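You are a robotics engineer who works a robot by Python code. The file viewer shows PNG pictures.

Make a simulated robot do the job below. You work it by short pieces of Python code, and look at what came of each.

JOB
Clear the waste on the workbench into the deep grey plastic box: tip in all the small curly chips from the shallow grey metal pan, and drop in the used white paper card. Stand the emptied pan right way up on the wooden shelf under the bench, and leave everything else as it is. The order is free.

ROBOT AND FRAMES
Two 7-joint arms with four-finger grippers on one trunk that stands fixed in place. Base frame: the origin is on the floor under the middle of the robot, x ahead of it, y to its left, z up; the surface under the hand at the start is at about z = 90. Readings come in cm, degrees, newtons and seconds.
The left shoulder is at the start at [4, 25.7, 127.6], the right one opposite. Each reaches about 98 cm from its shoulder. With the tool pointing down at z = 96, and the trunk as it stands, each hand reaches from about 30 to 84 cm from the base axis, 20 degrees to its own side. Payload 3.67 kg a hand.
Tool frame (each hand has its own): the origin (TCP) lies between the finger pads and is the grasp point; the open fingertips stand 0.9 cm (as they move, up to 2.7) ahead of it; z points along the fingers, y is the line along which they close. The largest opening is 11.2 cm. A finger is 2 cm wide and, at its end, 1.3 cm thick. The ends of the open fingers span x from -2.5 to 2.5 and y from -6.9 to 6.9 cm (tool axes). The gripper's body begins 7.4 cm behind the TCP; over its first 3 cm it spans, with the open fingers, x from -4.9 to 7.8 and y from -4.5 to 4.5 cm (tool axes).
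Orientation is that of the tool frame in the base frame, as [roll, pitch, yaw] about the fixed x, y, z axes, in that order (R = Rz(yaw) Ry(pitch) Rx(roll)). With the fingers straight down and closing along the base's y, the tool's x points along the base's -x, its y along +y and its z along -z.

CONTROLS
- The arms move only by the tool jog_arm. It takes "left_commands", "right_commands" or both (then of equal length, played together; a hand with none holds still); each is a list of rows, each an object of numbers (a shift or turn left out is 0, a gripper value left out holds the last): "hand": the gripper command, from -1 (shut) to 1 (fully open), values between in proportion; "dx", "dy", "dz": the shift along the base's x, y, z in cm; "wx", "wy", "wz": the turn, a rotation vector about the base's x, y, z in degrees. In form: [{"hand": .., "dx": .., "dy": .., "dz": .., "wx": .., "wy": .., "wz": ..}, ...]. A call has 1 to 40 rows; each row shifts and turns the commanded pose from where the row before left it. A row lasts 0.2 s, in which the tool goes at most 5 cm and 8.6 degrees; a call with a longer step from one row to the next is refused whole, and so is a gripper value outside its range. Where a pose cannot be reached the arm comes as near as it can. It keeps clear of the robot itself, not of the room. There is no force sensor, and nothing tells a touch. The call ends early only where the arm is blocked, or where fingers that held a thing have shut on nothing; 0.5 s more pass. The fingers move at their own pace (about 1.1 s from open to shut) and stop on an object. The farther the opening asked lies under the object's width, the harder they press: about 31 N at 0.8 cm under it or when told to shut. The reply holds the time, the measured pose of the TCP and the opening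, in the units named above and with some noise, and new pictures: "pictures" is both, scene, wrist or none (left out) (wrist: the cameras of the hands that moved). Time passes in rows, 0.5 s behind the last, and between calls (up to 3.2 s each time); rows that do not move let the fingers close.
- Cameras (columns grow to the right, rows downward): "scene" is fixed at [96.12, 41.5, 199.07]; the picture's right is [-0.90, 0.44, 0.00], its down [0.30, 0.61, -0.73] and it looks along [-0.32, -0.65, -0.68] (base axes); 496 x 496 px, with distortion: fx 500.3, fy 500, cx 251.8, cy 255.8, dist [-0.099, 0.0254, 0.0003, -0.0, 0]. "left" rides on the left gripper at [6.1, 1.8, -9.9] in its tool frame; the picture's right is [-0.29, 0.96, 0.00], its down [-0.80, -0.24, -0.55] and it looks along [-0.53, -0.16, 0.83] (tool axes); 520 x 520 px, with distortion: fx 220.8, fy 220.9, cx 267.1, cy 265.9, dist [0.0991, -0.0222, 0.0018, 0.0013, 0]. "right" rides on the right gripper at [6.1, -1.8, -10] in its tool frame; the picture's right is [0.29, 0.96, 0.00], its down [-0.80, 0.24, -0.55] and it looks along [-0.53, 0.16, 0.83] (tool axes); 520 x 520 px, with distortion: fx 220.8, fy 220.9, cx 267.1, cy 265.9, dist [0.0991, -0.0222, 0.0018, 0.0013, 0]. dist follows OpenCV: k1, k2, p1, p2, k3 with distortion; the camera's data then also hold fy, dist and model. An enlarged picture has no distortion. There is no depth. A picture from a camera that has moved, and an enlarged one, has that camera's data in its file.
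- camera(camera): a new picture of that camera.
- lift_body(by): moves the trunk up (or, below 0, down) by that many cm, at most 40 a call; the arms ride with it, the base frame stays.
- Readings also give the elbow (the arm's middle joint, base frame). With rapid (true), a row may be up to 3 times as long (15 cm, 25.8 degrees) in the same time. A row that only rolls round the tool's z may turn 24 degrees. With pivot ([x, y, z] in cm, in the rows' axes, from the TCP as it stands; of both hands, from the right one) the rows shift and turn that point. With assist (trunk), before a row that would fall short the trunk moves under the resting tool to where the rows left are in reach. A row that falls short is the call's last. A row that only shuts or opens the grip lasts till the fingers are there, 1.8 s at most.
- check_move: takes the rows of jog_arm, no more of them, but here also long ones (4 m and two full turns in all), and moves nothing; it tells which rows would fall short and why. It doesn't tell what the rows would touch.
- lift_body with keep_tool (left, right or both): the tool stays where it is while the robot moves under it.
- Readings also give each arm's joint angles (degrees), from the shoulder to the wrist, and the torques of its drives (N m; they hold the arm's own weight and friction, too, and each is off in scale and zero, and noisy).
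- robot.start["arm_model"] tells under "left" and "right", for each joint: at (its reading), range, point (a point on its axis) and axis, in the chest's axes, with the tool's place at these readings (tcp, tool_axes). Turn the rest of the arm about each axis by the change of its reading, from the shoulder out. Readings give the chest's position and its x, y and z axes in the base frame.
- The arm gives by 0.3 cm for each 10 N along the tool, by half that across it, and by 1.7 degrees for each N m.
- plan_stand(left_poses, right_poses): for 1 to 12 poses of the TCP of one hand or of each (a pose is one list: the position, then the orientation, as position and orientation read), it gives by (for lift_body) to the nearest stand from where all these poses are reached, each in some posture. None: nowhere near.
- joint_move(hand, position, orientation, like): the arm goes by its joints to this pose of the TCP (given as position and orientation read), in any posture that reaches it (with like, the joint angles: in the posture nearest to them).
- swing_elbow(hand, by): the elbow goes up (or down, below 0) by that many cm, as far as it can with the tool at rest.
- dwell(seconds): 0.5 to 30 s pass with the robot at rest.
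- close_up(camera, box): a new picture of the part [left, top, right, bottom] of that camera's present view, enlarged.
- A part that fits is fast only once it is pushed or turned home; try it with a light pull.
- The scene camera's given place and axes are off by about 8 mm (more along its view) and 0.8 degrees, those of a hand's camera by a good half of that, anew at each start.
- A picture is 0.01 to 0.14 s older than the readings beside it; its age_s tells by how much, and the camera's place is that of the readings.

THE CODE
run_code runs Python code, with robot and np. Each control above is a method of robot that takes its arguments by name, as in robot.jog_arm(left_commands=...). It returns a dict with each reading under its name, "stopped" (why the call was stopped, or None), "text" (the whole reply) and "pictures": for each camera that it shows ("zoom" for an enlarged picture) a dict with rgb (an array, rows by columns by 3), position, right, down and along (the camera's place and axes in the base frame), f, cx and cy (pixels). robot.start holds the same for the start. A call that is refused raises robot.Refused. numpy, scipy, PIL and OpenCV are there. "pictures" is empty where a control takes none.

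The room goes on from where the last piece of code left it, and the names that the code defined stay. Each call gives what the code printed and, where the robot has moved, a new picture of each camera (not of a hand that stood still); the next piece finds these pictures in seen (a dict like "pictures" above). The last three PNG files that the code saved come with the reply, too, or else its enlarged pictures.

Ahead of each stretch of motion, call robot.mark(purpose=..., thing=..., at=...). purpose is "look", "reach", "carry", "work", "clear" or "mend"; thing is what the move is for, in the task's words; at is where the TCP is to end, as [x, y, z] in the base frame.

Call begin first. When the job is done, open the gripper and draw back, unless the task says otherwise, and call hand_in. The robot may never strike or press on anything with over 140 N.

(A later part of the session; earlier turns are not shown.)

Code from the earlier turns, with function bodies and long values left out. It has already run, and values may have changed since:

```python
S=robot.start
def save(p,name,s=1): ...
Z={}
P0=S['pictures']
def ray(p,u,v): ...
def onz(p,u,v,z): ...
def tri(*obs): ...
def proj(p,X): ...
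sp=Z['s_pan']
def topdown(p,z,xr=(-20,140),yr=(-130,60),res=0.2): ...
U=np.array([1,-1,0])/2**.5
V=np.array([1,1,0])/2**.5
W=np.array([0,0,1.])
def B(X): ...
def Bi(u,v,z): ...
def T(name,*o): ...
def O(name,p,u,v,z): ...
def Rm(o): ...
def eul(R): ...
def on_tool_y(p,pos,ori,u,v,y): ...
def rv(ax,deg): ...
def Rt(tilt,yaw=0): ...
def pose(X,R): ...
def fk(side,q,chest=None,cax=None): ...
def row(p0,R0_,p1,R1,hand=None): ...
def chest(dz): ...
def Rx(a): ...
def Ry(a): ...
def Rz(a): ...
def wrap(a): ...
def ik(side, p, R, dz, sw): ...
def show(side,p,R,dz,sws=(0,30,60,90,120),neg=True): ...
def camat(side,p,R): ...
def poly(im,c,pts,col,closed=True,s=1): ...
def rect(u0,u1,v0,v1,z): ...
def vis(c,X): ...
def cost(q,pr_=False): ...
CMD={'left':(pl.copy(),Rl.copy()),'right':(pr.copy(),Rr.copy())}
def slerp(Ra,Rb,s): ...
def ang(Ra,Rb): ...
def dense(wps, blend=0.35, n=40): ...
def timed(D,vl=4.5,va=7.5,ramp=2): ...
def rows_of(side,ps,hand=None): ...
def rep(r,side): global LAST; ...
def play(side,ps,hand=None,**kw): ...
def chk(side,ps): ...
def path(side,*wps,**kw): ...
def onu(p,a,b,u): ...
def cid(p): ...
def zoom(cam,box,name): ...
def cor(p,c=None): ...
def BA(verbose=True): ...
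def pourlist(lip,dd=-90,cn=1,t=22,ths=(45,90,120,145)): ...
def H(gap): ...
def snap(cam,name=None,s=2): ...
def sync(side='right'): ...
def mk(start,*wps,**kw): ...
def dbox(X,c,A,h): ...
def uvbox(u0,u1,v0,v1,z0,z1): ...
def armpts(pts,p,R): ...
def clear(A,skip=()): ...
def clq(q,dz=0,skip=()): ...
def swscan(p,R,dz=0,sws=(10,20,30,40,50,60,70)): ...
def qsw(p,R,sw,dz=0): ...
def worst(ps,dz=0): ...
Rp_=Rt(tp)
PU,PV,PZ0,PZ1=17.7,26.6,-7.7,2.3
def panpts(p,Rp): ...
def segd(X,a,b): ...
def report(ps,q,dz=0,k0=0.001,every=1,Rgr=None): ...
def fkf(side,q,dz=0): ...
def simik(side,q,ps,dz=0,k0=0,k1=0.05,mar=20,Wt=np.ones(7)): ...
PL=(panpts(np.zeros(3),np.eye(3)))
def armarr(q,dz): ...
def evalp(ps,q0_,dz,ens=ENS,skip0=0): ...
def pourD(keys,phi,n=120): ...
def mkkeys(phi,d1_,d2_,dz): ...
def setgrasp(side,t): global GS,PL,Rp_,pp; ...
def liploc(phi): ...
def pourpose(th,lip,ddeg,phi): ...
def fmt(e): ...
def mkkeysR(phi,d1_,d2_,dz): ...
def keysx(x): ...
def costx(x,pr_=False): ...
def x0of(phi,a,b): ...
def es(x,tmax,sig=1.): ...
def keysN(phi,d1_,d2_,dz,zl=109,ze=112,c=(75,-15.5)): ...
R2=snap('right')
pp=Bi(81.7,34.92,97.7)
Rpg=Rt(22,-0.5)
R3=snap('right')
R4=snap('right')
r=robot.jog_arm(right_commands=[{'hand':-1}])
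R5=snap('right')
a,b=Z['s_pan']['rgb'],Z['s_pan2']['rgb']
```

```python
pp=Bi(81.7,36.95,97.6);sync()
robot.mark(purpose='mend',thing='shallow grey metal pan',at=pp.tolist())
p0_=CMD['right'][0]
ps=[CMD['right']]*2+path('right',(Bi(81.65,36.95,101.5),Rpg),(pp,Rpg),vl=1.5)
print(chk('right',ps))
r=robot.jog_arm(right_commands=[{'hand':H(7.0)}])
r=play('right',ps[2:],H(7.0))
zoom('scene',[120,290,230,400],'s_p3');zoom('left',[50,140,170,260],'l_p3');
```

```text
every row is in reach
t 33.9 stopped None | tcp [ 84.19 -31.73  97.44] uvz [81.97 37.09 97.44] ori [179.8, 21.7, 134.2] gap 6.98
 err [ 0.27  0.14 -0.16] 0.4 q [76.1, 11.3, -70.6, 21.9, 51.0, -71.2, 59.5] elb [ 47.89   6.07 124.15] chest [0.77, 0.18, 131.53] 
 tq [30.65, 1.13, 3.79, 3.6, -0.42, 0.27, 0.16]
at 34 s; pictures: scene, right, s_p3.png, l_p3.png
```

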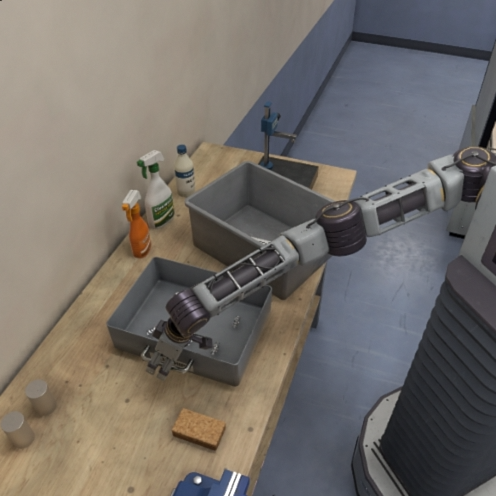

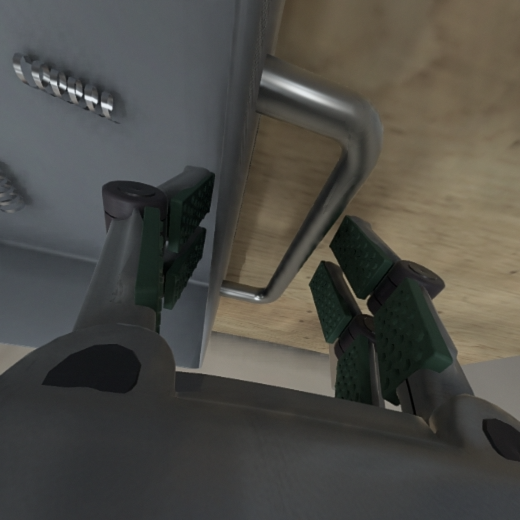

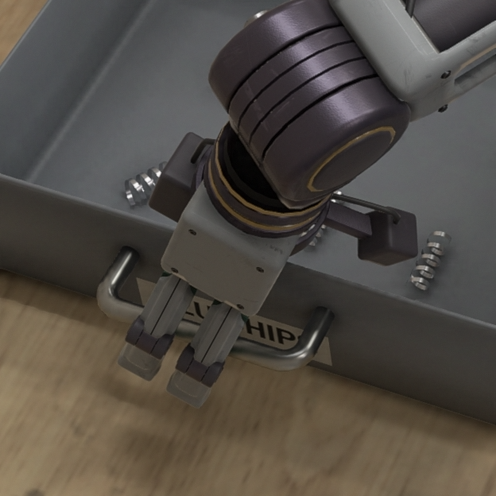

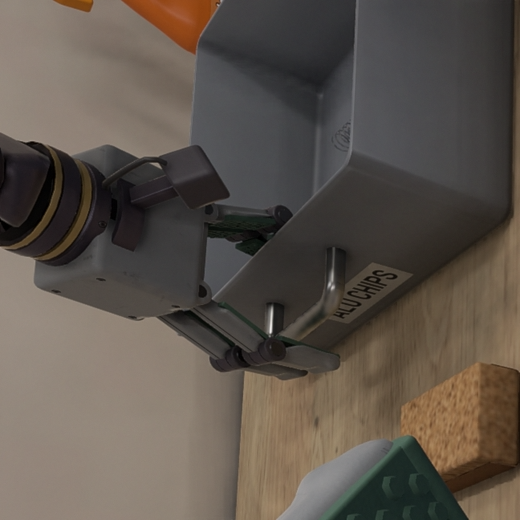

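```python
r=robot.jog_arm(right_commands=[{'hand':-1}]);rep(r,'right')
G0=(np.array(r['right_position']),Rm(r['right_orientation']));R6=snap('right');sync()
robot.mark(purpose='carry',thing='shallow grey metal pan',at=Bi(86,12,136).tolist())
r=play('right',path('right',(G0[0]+Bi(-.3,0,2.2),G0[1]),vl=0.7),-1)
zoom('left',[50,60,220,230],'l_p6');R7=snap('right');save(np.hstack([R6['rgb'],R7['rgb']]),'cmp.png',1.5)
```

```text
t 34.9 stopped None | tcp [ 84.14 -31.58  97.51] uvz [81.83 37.17 97.51] ori [-179.7, 21.9, 134.8] gap 4.4
 err [ 0.13  0.22 -0.09] 0.4 q [75.8, 12.1, -70.8, 23.5, 50.7, -71.6, 59.7] elb [ 48.03   5.66 124.05] chest [0.76, 0.16, 131.53] 
 tq [32.6, 0.96, 4.63, 4.7, -0.31, 1.11, 0.47]
t 36.3 stopped None | tcp [ 84.01 -31.61  99.26] uvz [81.76 37.05 99.26] ori [177.9, 21.5, 133.6] gap 4.4
 err [ 0.23 -0.11 -0.45] 2.3 q [75.4, 16.9, -69.7, 32.7, 50.8, -74.2, 63.0] elb [ 50.01   3.19 123.98] chest [0.86, -0.04, 131.43] 
 tq [38.17, 0.42, 6.39, 5.3, -1.58, 0.44, 0.01]
at 36 s; pictures: scene, right, l_p6.png, cmp.png
```

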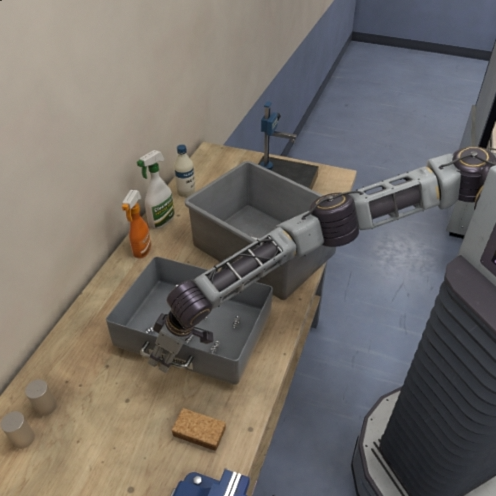

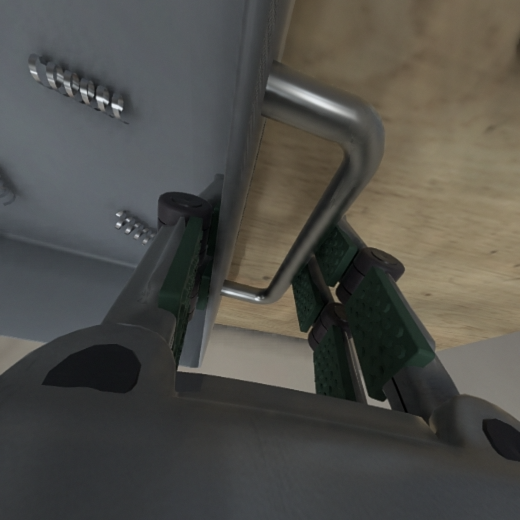

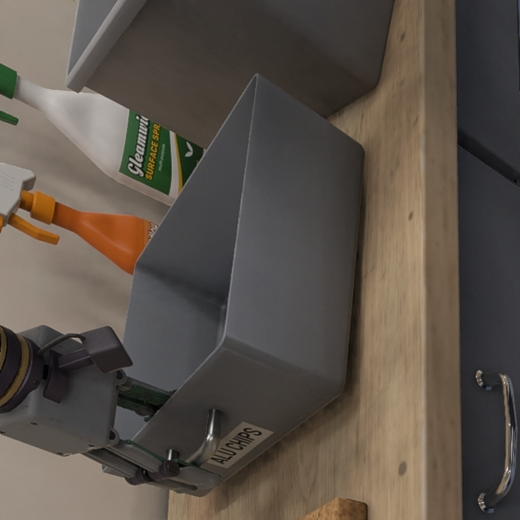

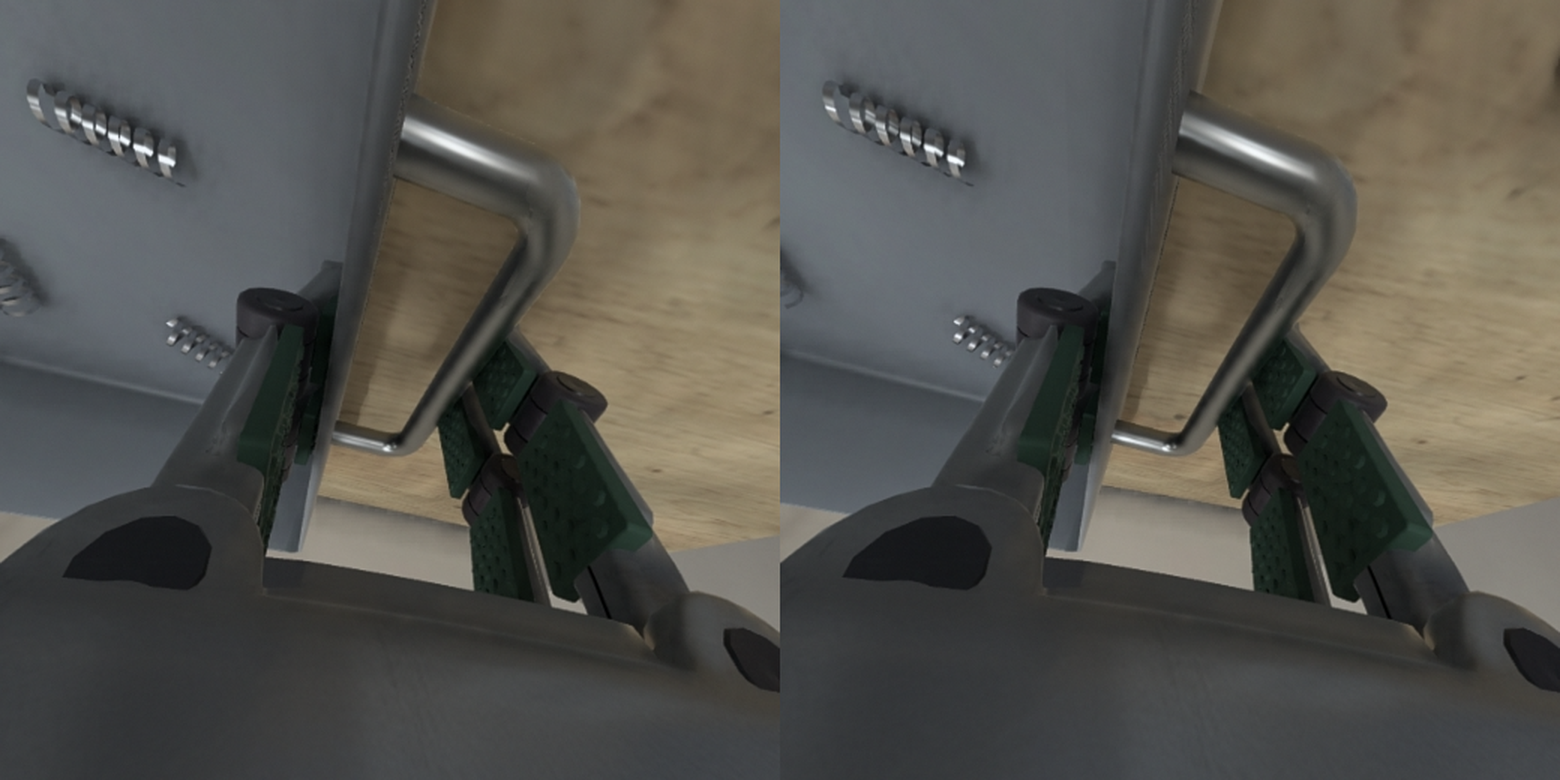

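```python
r=robot.lift_body(by=3);rep(r,'right')
zoom('left',[60,60,230,230],'l_p7');R8=snap('right');save(np.hstack([R7['rgb'],R8['rgb']]),'cmp.png',1.5)
```

```text
t 37.9 stopped None | tcp [ 83.96 -31.41 102.64] uvz [ 81.58  37.16 102.64] ori [179.0, 22.0, 134.0] gap 4.77
 err [ 0.05 -0.01  2.93] 1.2 q [77.0, 17.1, -73.3, 33.2, 53.4, -74.9, 63.7] elb [ 50.08   3.22 127.16] chest [0.84, 0.15, 133.82] 
 tq [39.69, 1.39, 6.82, 5.01, -2.18, 0.1, -0.36]
at 38 s; pictures: scene, right, left, l_p7.png, cmp.png
```

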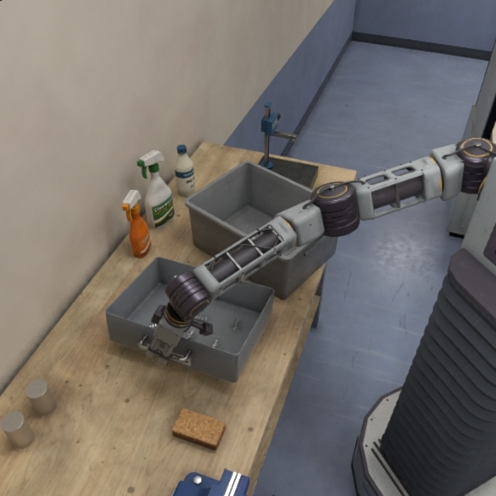

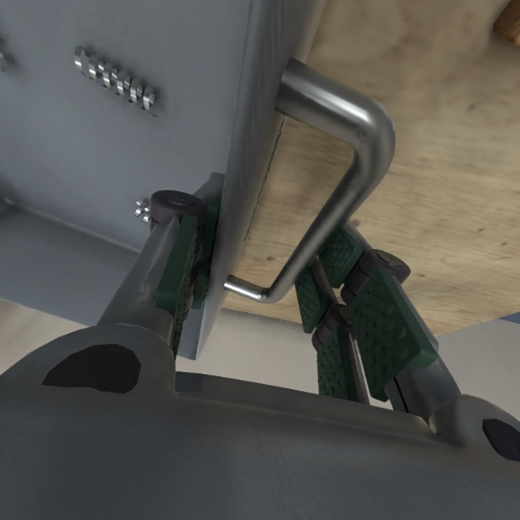

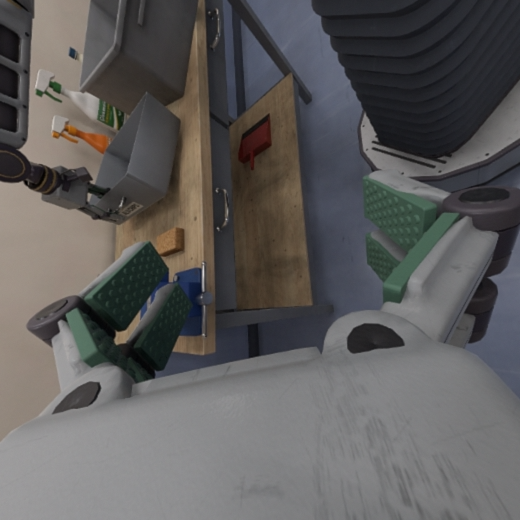

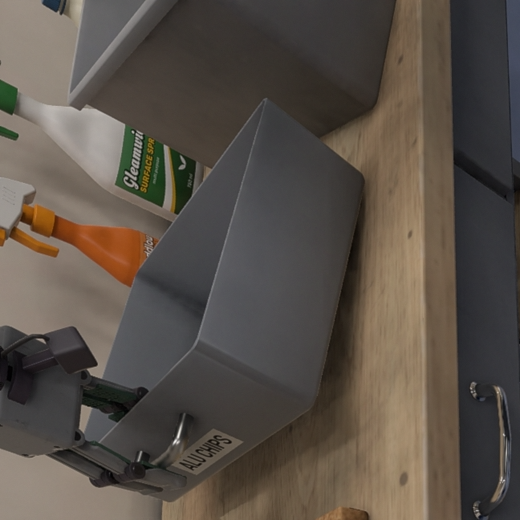

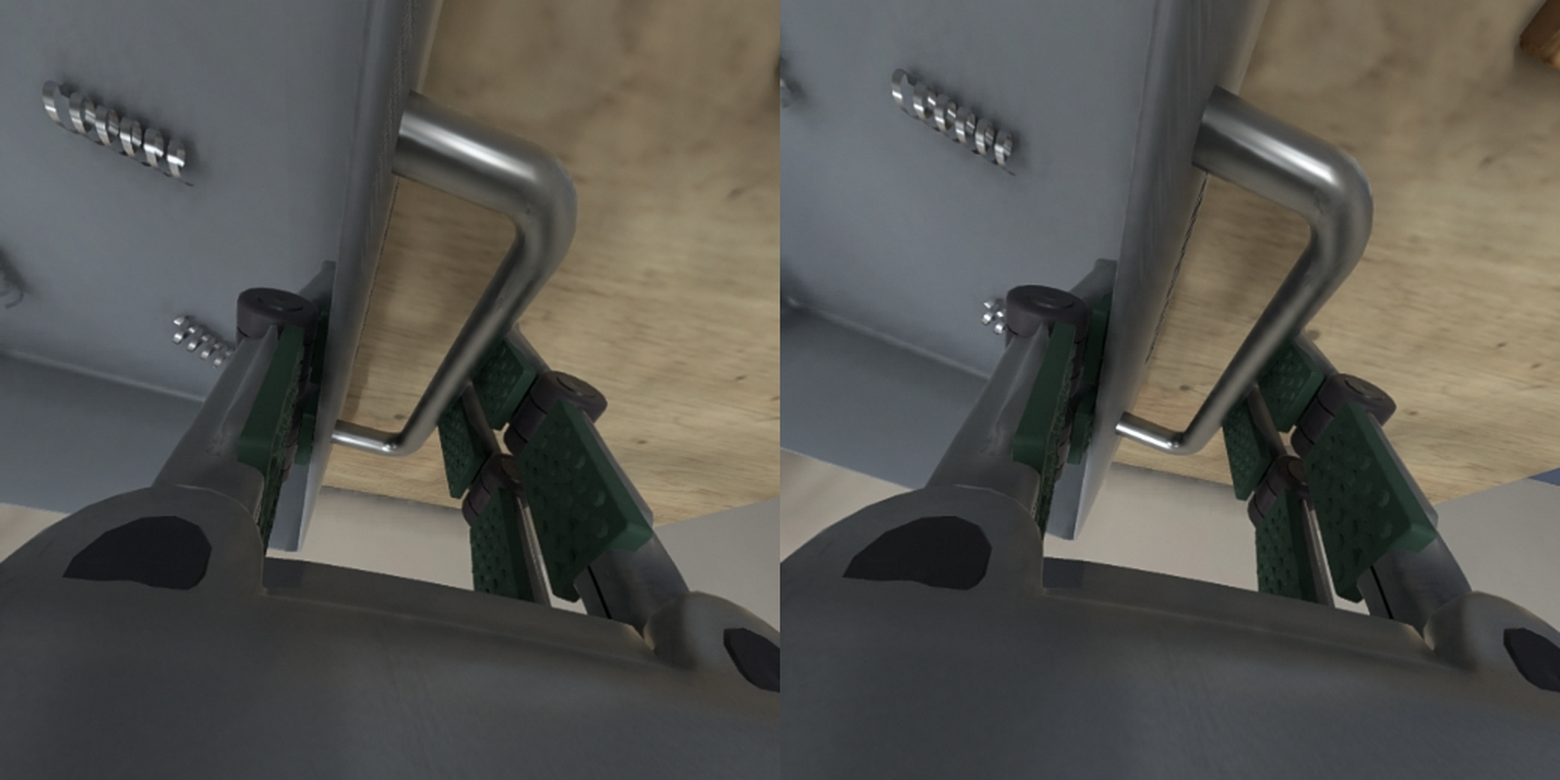

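```python
r=robot.dwell(seconds=0.5);rep(r,'right')
zoom('left',[60,60,230,230],'l_p8');zoom('scene',[100,230,280,410],'s_pan3');R9=snap('right','r9')
UNL=[([21.9,114.5,7.4,112.0,124.1,-107.3,24.1],[7.38,14.69,9.26,-6.34,0.12,0.06,0.12]),
([67.1,3.8,-60.7,54.3,14.9,-93.5,83.8],[28.32,-2.34,7.09,6.67,-0.95,0.22,0.12]),
([67.0,-1.1,-60.5,35.4,13.6,-78.8,81.3],[28.74,-1.72,4.44,6.65,-0.99,0.16,0.17]),
([68.0,4.6,-57.7,50.8,14.0,-90.3,79.6],[29.5,-1.72,5.86,6.7,-1.07,0.27,0.19]),
([69.2,106.4,-72.2,111.2,83.6,-77.0,52.4],[7.3,7.3,12.25,-1.73,-0.25,0.19,0.16]),
([79.9,25.3,-68.4,48.7,51.5,-87.0,65.2],[29.18,1.3,8.32,3.86,-0.4,0.29,0.06]),
([75.8,22.0,-70.8,41.1,51.2,-78.6,64.5],[29.73,1.79,6.74,3.6,-0.49,0.28,0.1]),
([76.1,11.3,-70.6,21.9,51.0,-71.2,59.5],[30.65,1.13,3.79,3.6,-0.42,0.27,0.16])]
t_un=(np.array(UNL[-1][1])+np.array(UNL[-2][1]))/2
def wrench(q,dt,sig=np.array([.8,.8,.5,.4,.1,.1,.06])):
    p,R,pts,ax=fkf('right',np.array(q));J=np.r_[np.cross(ax,(p-pts)/100).T,ax.T]
    w=np.linalg.lstsq(J.T/sig[:,None],dt/sig,rcond=None)[0];print('F',B(w[:3]),'M',B(w[3:]),'res',dt-J.T@w)
    A=J.T[:,[2,3,4]];w=np.linalg.lstsq(A/sig[:,None],dt/sig,rcond=None)[0];print('   vertical only F',w[0].round(1),'M',B([w[1],w[2],0]),'res',dt-A@w)
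wrench([75.4,16.9,-69.7,32.7,50.8,-74.2,63.0],np.array([38.17,0.42,6.39,5.3,-1.58,0.44,0.01])-t_un)
wrench([77.0,17.1,-73.3,33.2,53.4,-74.9,63.7],np.array([39.69,1.39,6.82,5.01,-2.18,0.1,-0.36])-t_un)
wrench(r['right_joint angles'],np.array(r['right_joint torques'])-t_un)
print(robot.camera(camera='left').keys())
```

```text
t 38.4 stopped None | tcp [ 84.19 -31.38 102.62] uvz [ 81.72  37.34 102.62] ori [179.5, 21.9, 134.2] gap 4.84
 err [0.19 0.18 2.91] 0.8 q [77.5, 15.5, -73.3, 30.2, 53.4, -74.6, 62.4] elb [ 49.52   4.45 127.47] chest [0.95, 0.14, 133.87] 
 tq [38.09, 1.33, 5.63, 3.44, -1.99, -0.4, -0.37]
F [2.37 4.98 9.44] M [-1.49  0.18 -0.46] res [ 0.02  0.01 -0.03 -0.    0.    0.    0.  ]
   vertical only F 10.3 M [-0.43 -0.22  0.  ] res [-0.03 -1.31 -0.2   0.24 -0.03 -0.04  0.05]
F [ 1.56  2.13 12.61] M [-1.5  -0.02 -0.08] res [-0.25 -0.07  0.34 -0.   -0.01 -0.   -0.  ]
   vertical only F 13.0 M [-1.11 -0.32  0.  ] res [-0.27 -0.47  0.33  0.04  0.02  0.06 -0.07]
F [14.39 15.39  8.1 ] M [-4.55  2.66 -1.28] res [ 0.08  0.02 -0.12  0.    0.    0.    0.  ]
   vertical only F 10.2 M [-1.39 -0.11  0.  ] res [ 0.68 -0.49 -0.01 -1.06 -0.01 -0.01  0.02]
dict_keys(['stopped', 'text', 'taken', 'pictures'])
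at 38 s; pictures: scene, l_p8.png, s_pan3.png, r9.png
```

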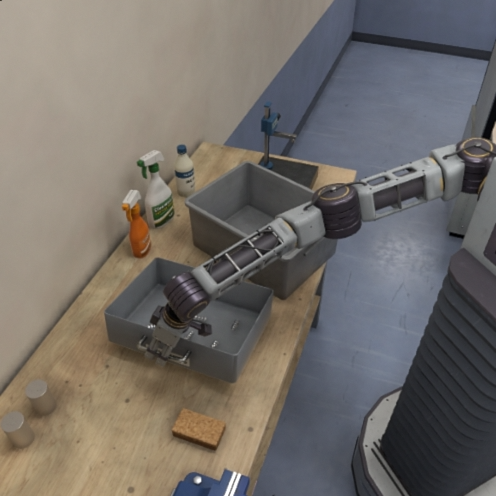

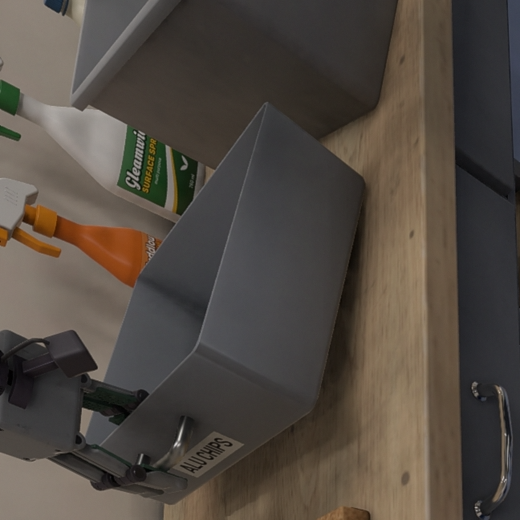

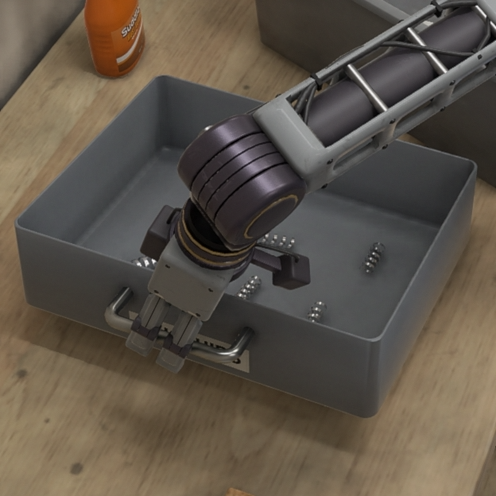

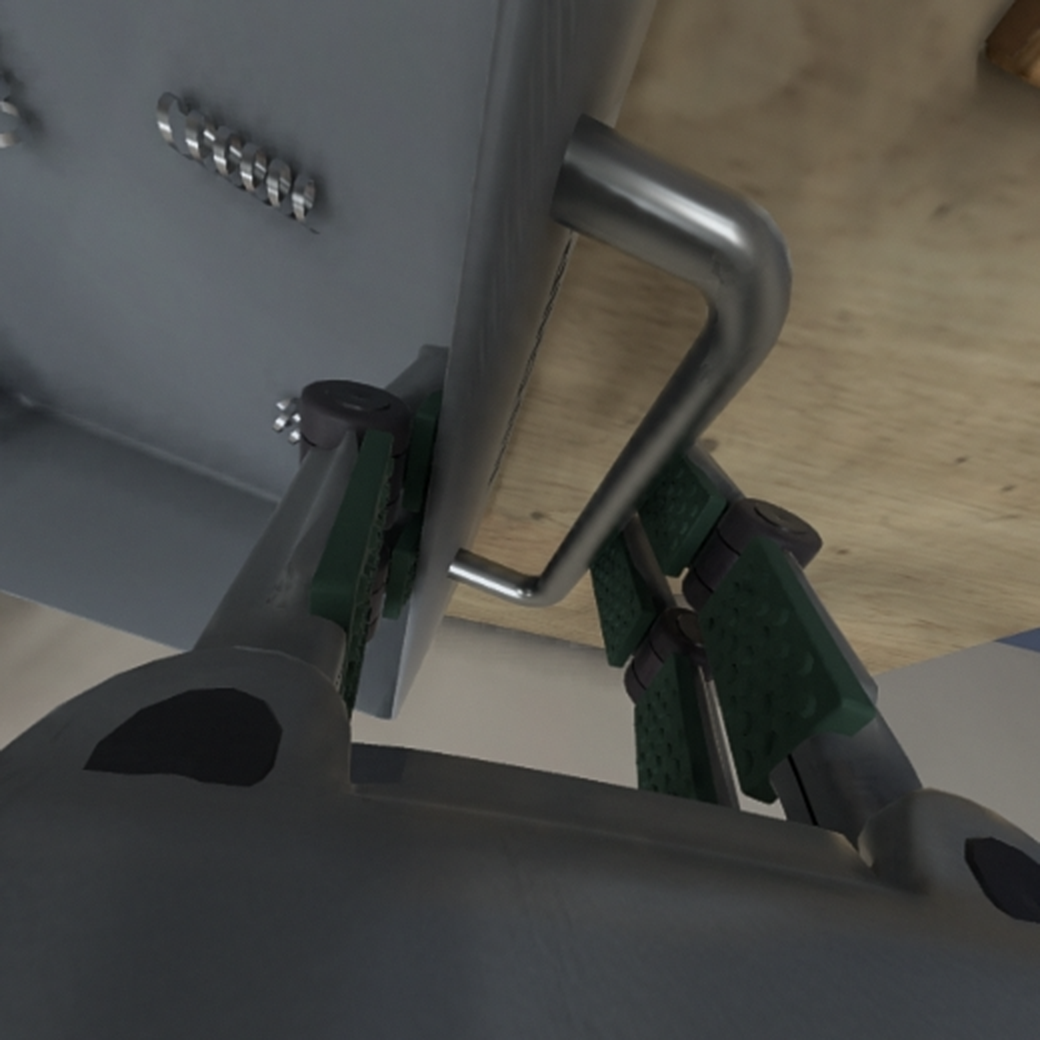

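```python
def toolcam():
    c=cor(P0['right']);R=Rm(S['right_orientation']);q=dict(c);q['position']=R.T@(c['position']-np.array(S['right_position']))
    for k in('right','down','along'):q[k]=R.T@c[k]
    return q
TC=toolcam();print(TC['position'],TC['along'])
def onx(u,v,x,p=None):
    o,d=ray(TC if p is None else p,u,v);return o+d*(x-o[0])/d[0]
for gap,L in ((4.84,dict(tip=(685,450),base=(716,496),knuckle=(783,522),pd=(763,541),pdb=(785,548),pp=(838,738),ppb=(872,722),m_base=(443,393),m_kn=(350,397),m_pd=(392,435),m_pp=(352,615),m_ppb=(312,600))),
              (10,dict(tip=(759,461),base=(880,570),knuckle=(965,592),pd=(910,604),pp=(925,755),m_base=(222,390),m_kn=(88,355),m_pd=(175,400),m_pp=(248,575))),
              (1.96,dict(tip=(603,401),base=(640,477),knuckle=(702,496),pd=(697,521),pp=(803,728),m_kn=(440,422),m_pd=(473,460),m_pp=(392,615)))):
    print(gap,{k:onx(a[0]/2-.25,a[1]/2-.25,2.5)[1:].round(2).tolist() for k,a in L.items()})
zoom('left',[40,150,130,240],'l_f3');zoom('scene',[125,295,208,378],'s_f3');zoom('right',[130,160,450,420],'r_f3');
```

```text
[ 5.49 -1.88 -8.98] [-0.53  0.16  0.83]
4.84 {'tip': [2.65, 0.82], 'base': [2.63, -1.41], 'knuckle': [3.85, -1.76], 'pd': [2.97, -2.77], 'pdb': [3.35, -2.81], 'pp': [1.97, -6.41], 'ppb': [2.54, -6.11], 'm_base': [-2.89, -0.22], 'm_kn': [-4.11, -1.75], 'm_pd': [-3.21, -2.67], 'm_pp': [-2.58, -6.24], 'm_ppb': [-2.92, -6.16]}
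10 {'tip': [4.94, 1.65], 'base': [5.19, -2.67], 'knuckle': [6.85, -2.64], 'pd': [5.04, -3.56], 'pp': [2.91, -6.36], 'm_base': [-5.38, -2.8], 'm_kn': [-6.79, -2.9], 'm_pd': [-5.55, -3.42], 'm_pp': [-3.47, -6.03]}
1.96 {'tip': [0.87, 2.87], 'base': [1.04, -1.52], 'knuckle': [2.27, -1.59], 'pd': [1.81, -2.69], 'pp': [1.63, -6.39], 'm_kn': [-2.69, -1.67], 'm_pd': [-1.99, -2.73], 'm_pp': [-2.27, -6.15]}
at 38 s; pictures: l_f3.png, s_f3.png, r_f3.png
```

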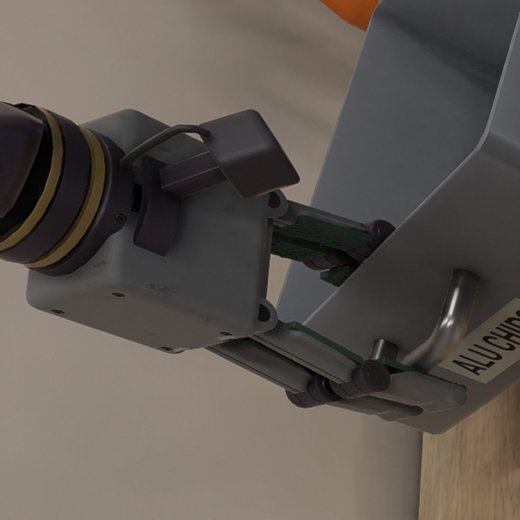

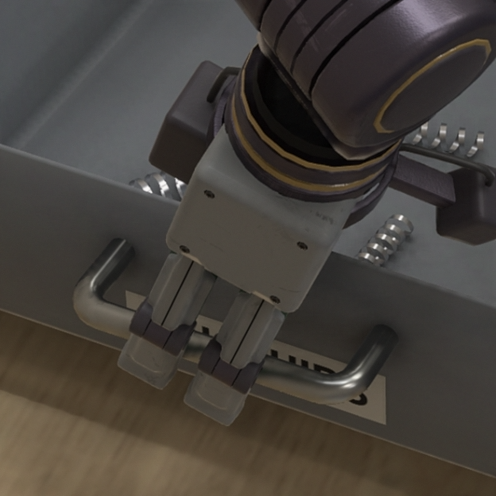

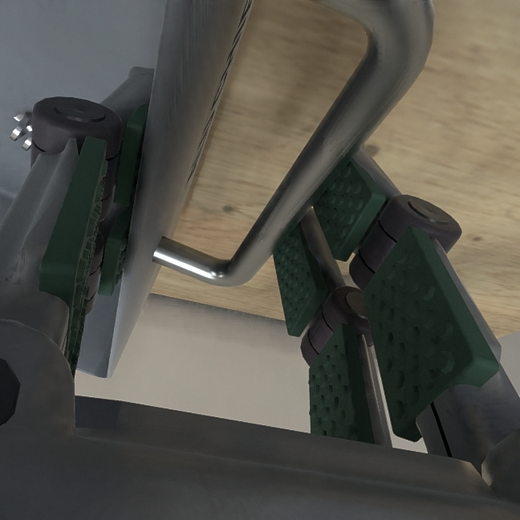

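```python
def setdeep(t,pos):
    global Rp_,pp,PL,OFF
    Rp_=Rt(t);pp=pos;OFF=Bi(0,-1.7,4.0);PL=panpts(np.zeros(3),np.eye(3))+OFF
def liploc(phi): return np.sign(np.cos(np.radians(phi)))*PU*U-PV*V+PZ1*W+OFF
def keysN(phi,d1_,d2_,dz,zl=109,ze=112,c=(75,-15.5),the=140):
    l=B(pp+liploc(phi));c=np.array(c);dv=np.array([np.cos(np.radians(d2_)),np.sin(np.radians(d2_))]);m=l[:2]+[4,0]
    return [(0,l[0],l[1],l[2]+dz,phi),(0,l[0]+1.5,l[1]+1.5,116,phi),(7,*(m*.85+c*.15),124.5,phi*.9+d1_*.1),(30,*(m*.3+c*.7),123.5,phi*.4+d1_*.6),(62,*c,117,d1_),(95,*(c+dv),zl,(d1_+d2_)/2),(120,*(c-dv),zl,d2_),(the,*(c-dv*2.5),ze,d2_)]
for t in (6,):
  setdeep(t,Bi(73.7,36.7,93.6));show('right',pp,Rp_,6.3,(50,70,90));qq=qsw(pp,Rp_,70,6.3);print(clq(qq,6.3))
  for phi,a,b in ((-122,-122,-122),(-122,-130,-130),(-122,-135,-120),(-130,-120,-112),(-130,-130,-125),(-130,-140,-130),(-135,-135,-135),(-135,-145,-145),(-115,-125,-115),(-52,-80,-95),(-52,-95,-100),(-60,-100,-105)):
    ps=timed(pourD(keysN(phi,a,b,5),phi));e=evalp(ps,qq,11.3,skip0=1);print(t,phi,a,b,len(ps),fmt(e),e[6][0],e[6][2][:3])
sync();Rs_=Rt(22,-0.5)
pset=Bi(73.7,37.15,97.55)
print(chk('right',[(Bi(73.7,37.3,102.3),Rs_),(pset,Rs_),(Bi(73.7,36.7,96.5),Rt(6,-.5)),(pp,Rt(6,-.5))]))
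```

```text
sw 50 [ 67.  10. -50.  25.  43. -80.  56.] m 23 elb [ 47.   6. 122.] wr [ 71.  37. 116.]
  sw 70 [ 71.  12. -70.  25.  62. -77.  58.] m 23 elb [ 48.   5. 124.] wr [ 71.  37. 116.]
  sw 90 [ 76.  13. -90.  25.  82. -73.  59.] m 23 elb [ 48.   6. 125.] wr [ 71.  37. 116.]
(0.4, 'top', 7)
6 -122 -122 -122 28 ((2.2), 'bottles') ((2.7), 'boxN') 2.3 15.8 -5 24 [ 175.  146. -103.   86.  150.  -62.  -17.] [22.  6. 91.]
6 -122 -130 -130 28 ((2.2), 'bottles') ((4.5), 'boxN') -3.4 20.7 -5 26 [ 170.  146. -105.   95.  154.  -49.  -24.] [19. -1. 91.]
6 -122 -135 -120 29 ((2.3), 'bottles') ((2.7), 'boxN') 3.3 14.6 -3 29 [ 168.  146. -107.   88.  161.  -60.  -24.] [20.  8. 90.]
6 -130 -120 -112 27 ((3.1), 'bottles') ((2.8), 'boxN') 4.8 13.9 1 26 [ 168.  145. -108.   85.  163.  -67.  -27.] [19.  7. 90.]
6 -130 -130 -125 28 ((3.1), 'bottles') ((5.6), 'boxN') -4.0 21.6 -8 39 [  88.  144. -118.  122.   62.   81.   76.] [16. -4. 89.]
6 -130 -140 -130 28 ((3.1), 'bottles') ((6.8), 'boxN') 6.2 0.0 0 49 [  84.  144. -119.  126.   67.   83.   67.] [12. -8. 87.]
6 -135 -135 -135 27 ((3.3), 'bottles') ((6.8), 'top') -6.2 40.2 3 190 [ 164.  144. -120.  132.  -29.    3.  139.] [  6. -18.  82.]
6 -135 -145 -145 28 ((3.6), 'bottles') ((6.8), 'boxN') -3.5 25.6 0 44 [ 157.  143. -129.  143.  -58.  -20.  154.] [-47.   0.  50.]
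6 -115 -125 -115 29 ((1.5), 'bottles') ((0.5), 'boxN') 6.1 7.1 1 23 [ 168.  146. -108.   82.  162.  -67.  -16.] [25. 17. 90.]
6 -52 -80 -95 27 ((4.0), 'boxL') ((-0.7), 'gauge') -1.2 0.0 0 36 [ 169.  138. -114.   70.  163.  -84.   58.] [23. 34. 82.]
6 -52 -95 -100 28 ((4.0), 'boxL') ((0.6), 'boxN') 0.5 0.5 0 32 [ 15.  31.  81.  77. 130. -91.  74.] [25. 30. 86.]
6 -60 -100 -105 27 ((4.0), 'boxL') ((1.4), 'boxN') 1.2 5.6 0 26 [ 167.  146. -106.   84.  158.  -74.   50.] [24. 20. 91.]
every row is in reach
at 38 s; pictures: scene
```

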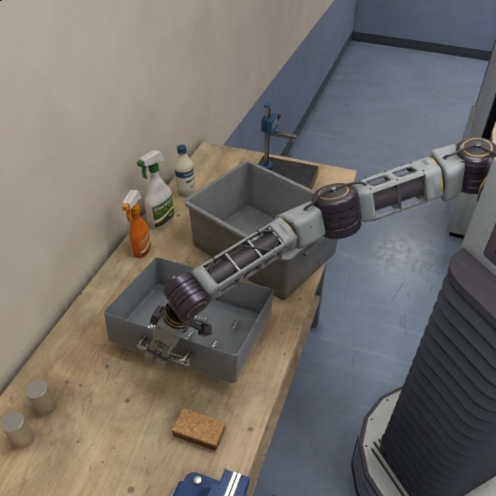

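```python
robot.mark(purpose='mend',thing='shallow grey metal pan',at=pset.tolist())
sync();ps=path('right',(Bi(73.9,37.3,102.0),Rs_,(.25,.4)),(pset,Rs_),vl=1.8);print(len(ps))
r=play('right',ps,-1)
zoom('left',[70,50,250,230],'l_p9');R10=snap('right');save(np.hstack([R6['rgb'],R10['rgb']]),'cmp.png',1.5)
```

```text
9
t 41.3 stopped None | tcp [ 77.9  -25.8   97.99] uvz [73.33 36.84 97.99] ori [-178.0, 22.6, 135.3] gap 4.45
 err [-0.37 -0.31  0.44] 1.9 q [71.6, 23.5, -77.6, 54.6, 50.8, -80.5, 78.3] elb [ 51.1   -0.86 123.74] chest [0.68, 0.12, 133.61] 
 tq [26.14, 1.18, 7.45, 1.34, -0.49, -0.29, 0.09]
at 41 s; pictures: scene, right, l_p9.png, cmp.png
```

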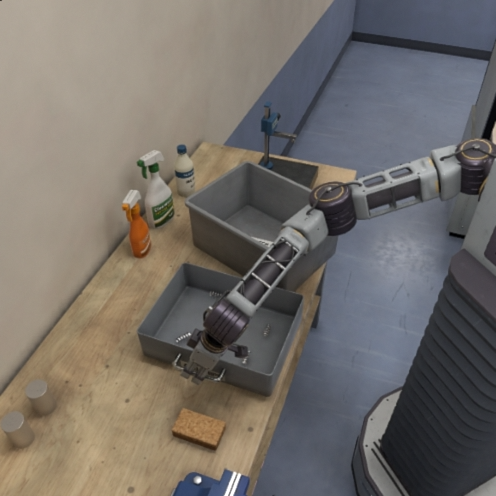

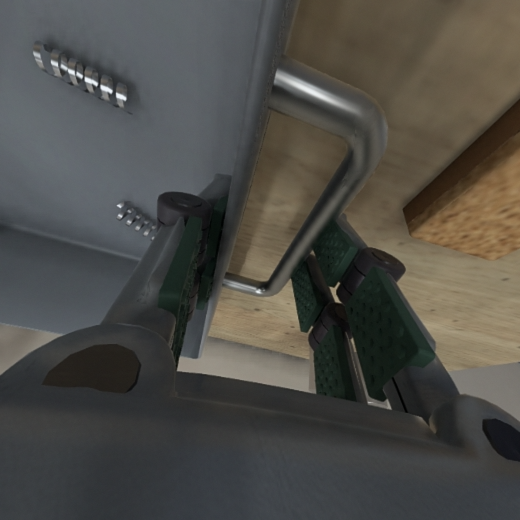

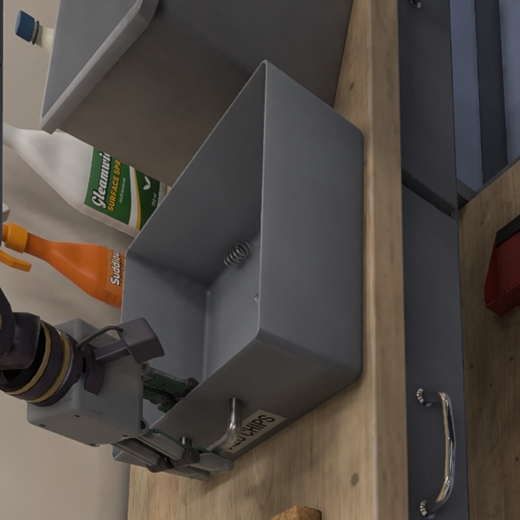

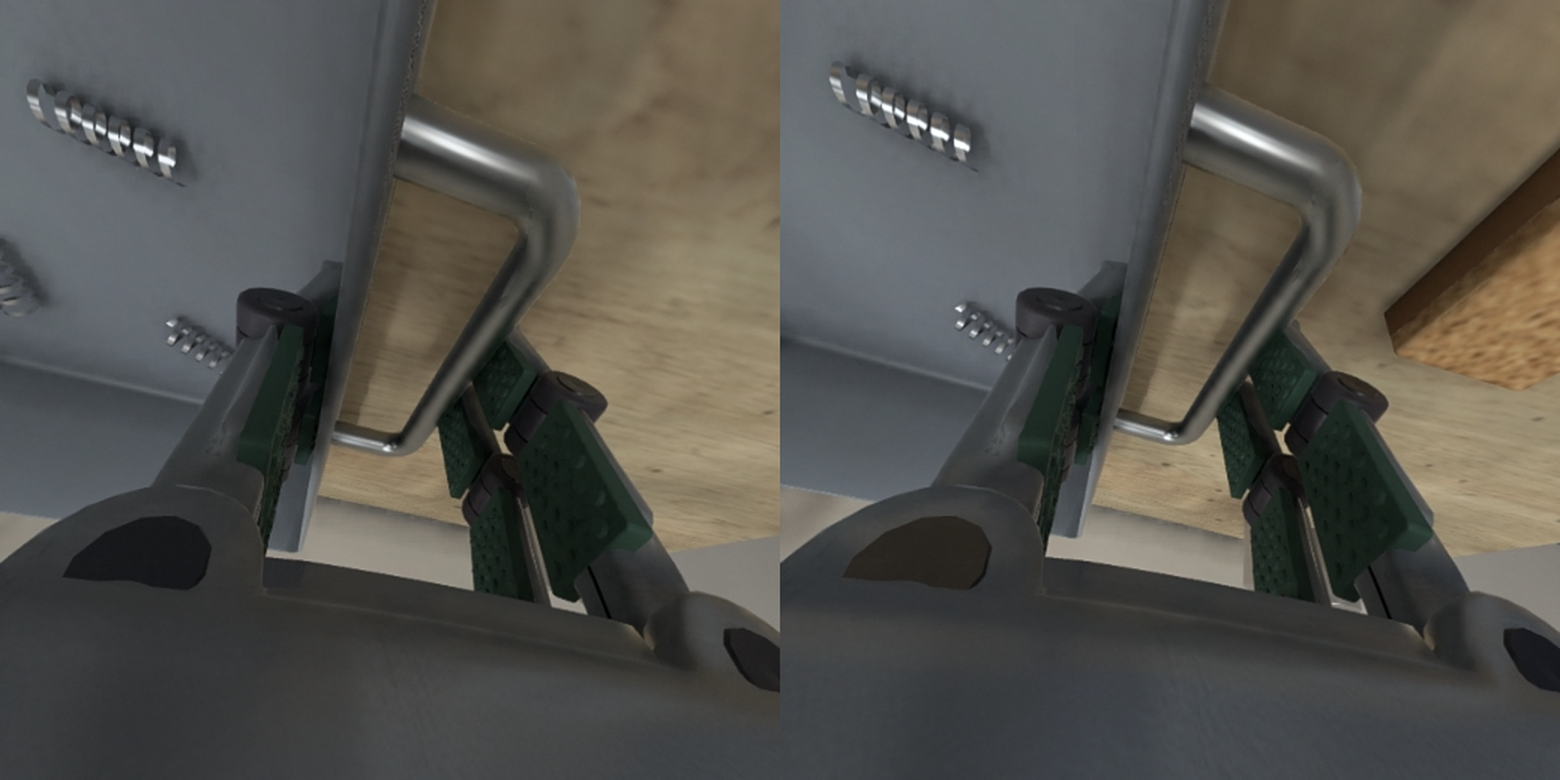

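```python
r=robot.jog_arm(right_commands=[{'hand':H(6.6)}]);rep(r,'right')
R11=snap('right','r11');zoom('scene',[130,250,310,430],'s_pan4');zoom('left',[70,50,250,230],'l_p10');
```

```text
t 42.5 stopped None | tcp [ 77.99 -26.07  97.51] uvz [73.58 36.71 97.51] ori [-179.4, 22.0, 134.9] gap 6.58
 err [-0.12 -0.44 -0.04] 0.6 q [71.0, 24.3, -77.1, 55.3, 51.1, -79.3, 78.6] elb [ 51.5   -1.04 123.51] chest [0.73, 0.08, 133.61] 
 tq [28.35, 0.93, 8.64, 2.87, -0.55, 0.14, 0.19]
at 43 s; pictures: scene, right, r11.png, s_pan4.png, l_p10.png
```

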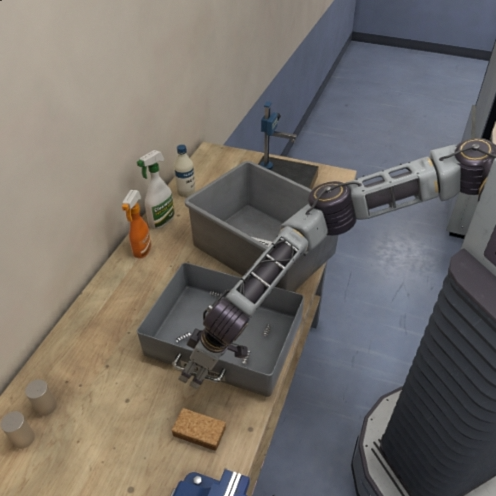

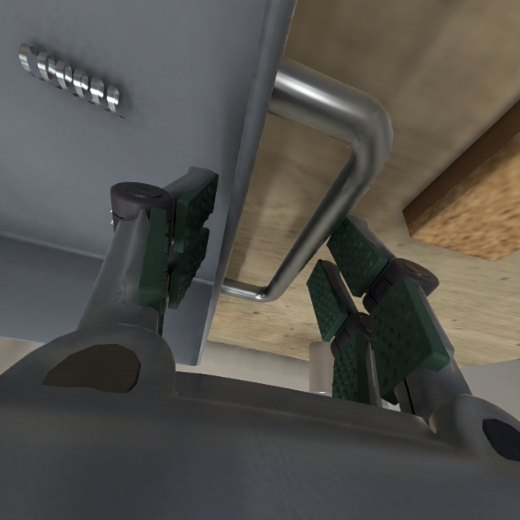

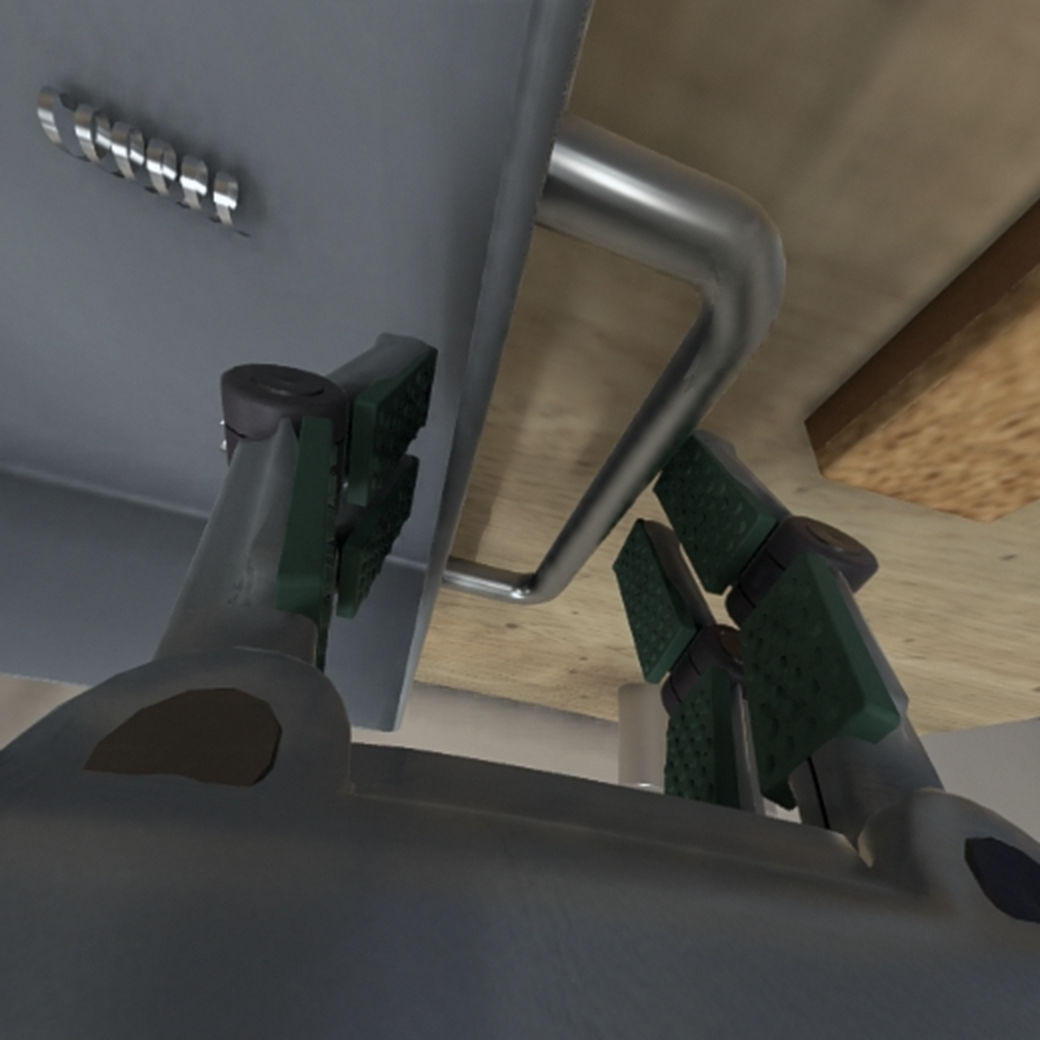

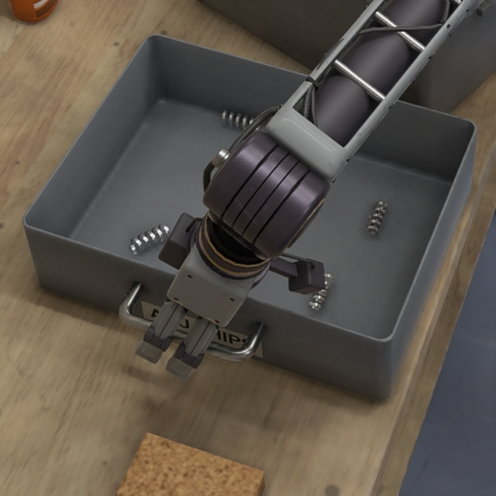

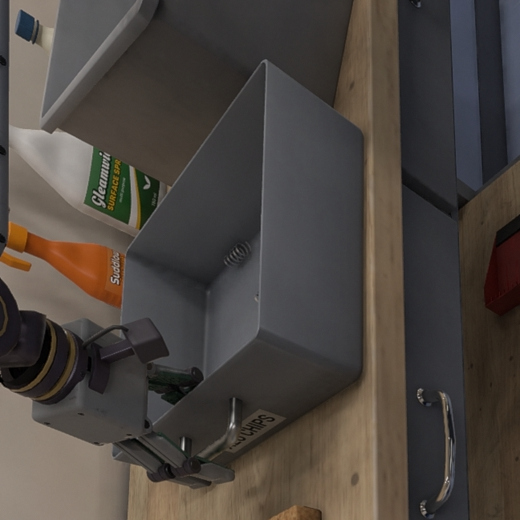

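```python
c=cor(R11)
for a in [(590,2),(530,240),(450,555),(402,725)]: O('rim outer',c,a[0]/2-.25,a[1]/2-.25,99.9)
for a in [(530,2),(490,240),(393,725)]: O('rim inner',c,a[0]/2-.25,a[1]/2-.25,99.9)
for a in [(770,330),(600,545),(640,195),(480,580)]: O('bar',c,a[0]/2-.25,a[1]/2-.25,96.6)
s4=cor(Z['s_pan4'])
for a in [(23,222),(151,35),(476,122),(391,342)]: O('corner',s4,*a,99.9)
for a in [(22,260),(157,74),(472,156),(380,369)]: O('corner0',cor(sp),*a,99.9)
T('leg near',(cor(Z['l_p10']),234,399),(s4,260,324));T('rim NL',(cor(Z['l_p10']),259,334),(s4,390,341))
```

```text
rim outer [ 71.   -21.56  99.9 ] uvz [65.45 34.96 99.9 ]
rim outer [ 71.9 -22.5  99.9] uvz [66.75 34.93 99.9 ]
rim outer [ 75.8  -26.54  99.9 ] uvz [72.36 34.83 99.9 ]
rim outer [ 87.71 -39.02  99.9 ] uvz [89.61 34.43 99.9 ]
rim inner [ 70.83 -21.88  99.9 ] uvz [65.55 34.61 99.9 ]
rim inner [ 71.75 -22.82  99.9 ] uvz [66.86 34.6  99.9 ]
rim inner [ 87.67 -39.6   99.9 ] uvz [89.99 34.   99.9 ]
bar [ 75.86 -20.66  96.6 ] uvz [68.25 39.04 96.6 ]
bar [ 80.84 -25.73  96.6 ] uvz [75.36 38.97 96.6 ]
bar [ 73.1  -21.94  96.6 ] uvz [67.2  36.18 96.6 ]
bar [ 81.51 -30.71  96.6 ] uvz [79.35 35.93 96.6 ]
corner [ 88.36 -40.34  99.9 ] uvz [91.   33.95 99.9 ]
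corner [ 69.42 -58.38  99.9 ] uvz [90.37  7.81 99.9 ]
corner [ 44.92 -33.11  99.9 ] uvz [55.18  8.35 99.9 ]
corner [ 63.89 -14.53  99.9 ] uvz [55.45 34.9  99.9 ]
corner0 [ 94.78 -45.56  99.9 ] uvz [99.23 34.8  99.9 ]
corner0 [ 75.92 -64.11  99.9 ] uvz [99.02  8.35 99.9 ]
corner0 [ 51.33 -39.23  99.9 ] uvz [64.03  8.55 99.9 ]
corner0 [ 69.89 -20.47  99.9 ] uvz [63.89 34.94 99.9 ]
leg near [ 72.35 -22.97  96.82] uvz [67.4  34.92 96.82] [0.11 0.11]
rim NL [ 64.   -14.54 100.07] uvz [ 55.54  34.98 100.07] [0.03 0.03]
at 43 s; pictures: none, as the robot has not moved
```

```python
pp=Bi(73.25,36.4,93.7);Rpg=Rt(5,-1.2);sync()
ps=path('right',(Bi(73.3,36.45,95.6),Rt(8,-1)),(pp,Rpg),vl=1.2,va=5);c=chk('right',ps);print(len(ps),c)
robot.mark(purpose='mend',thing='shallow grey metal pan',at=pp.tolist())
if 'every' in c: r=play('right',ps)
R12=snap('right','r12');zoom('left',[80,150,180,250],'l_p11');
```

```text
7 every row is in reach
t 45.1 stopped None | tcp [ 77.42 -25.8   93.89] uvz [72.99 36.5  93.89] ori [179.9, 5.2, 133.7] gap 6.58
 err [-0.26  0.1   0.19] 0.2 q [69.8, 17.0, -69.8, 35.6, 62.8, -79.5, 63.7] elb [ 49.3    2.43 122.81] chest [0.73, 0.1, 133.61] 
 tq [28.49, 1.3, 6.25, 3.65, -0.08, 0.01, 0.12]
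at 45 s; pictures: scene, right, r12.png, l_p11.png
```

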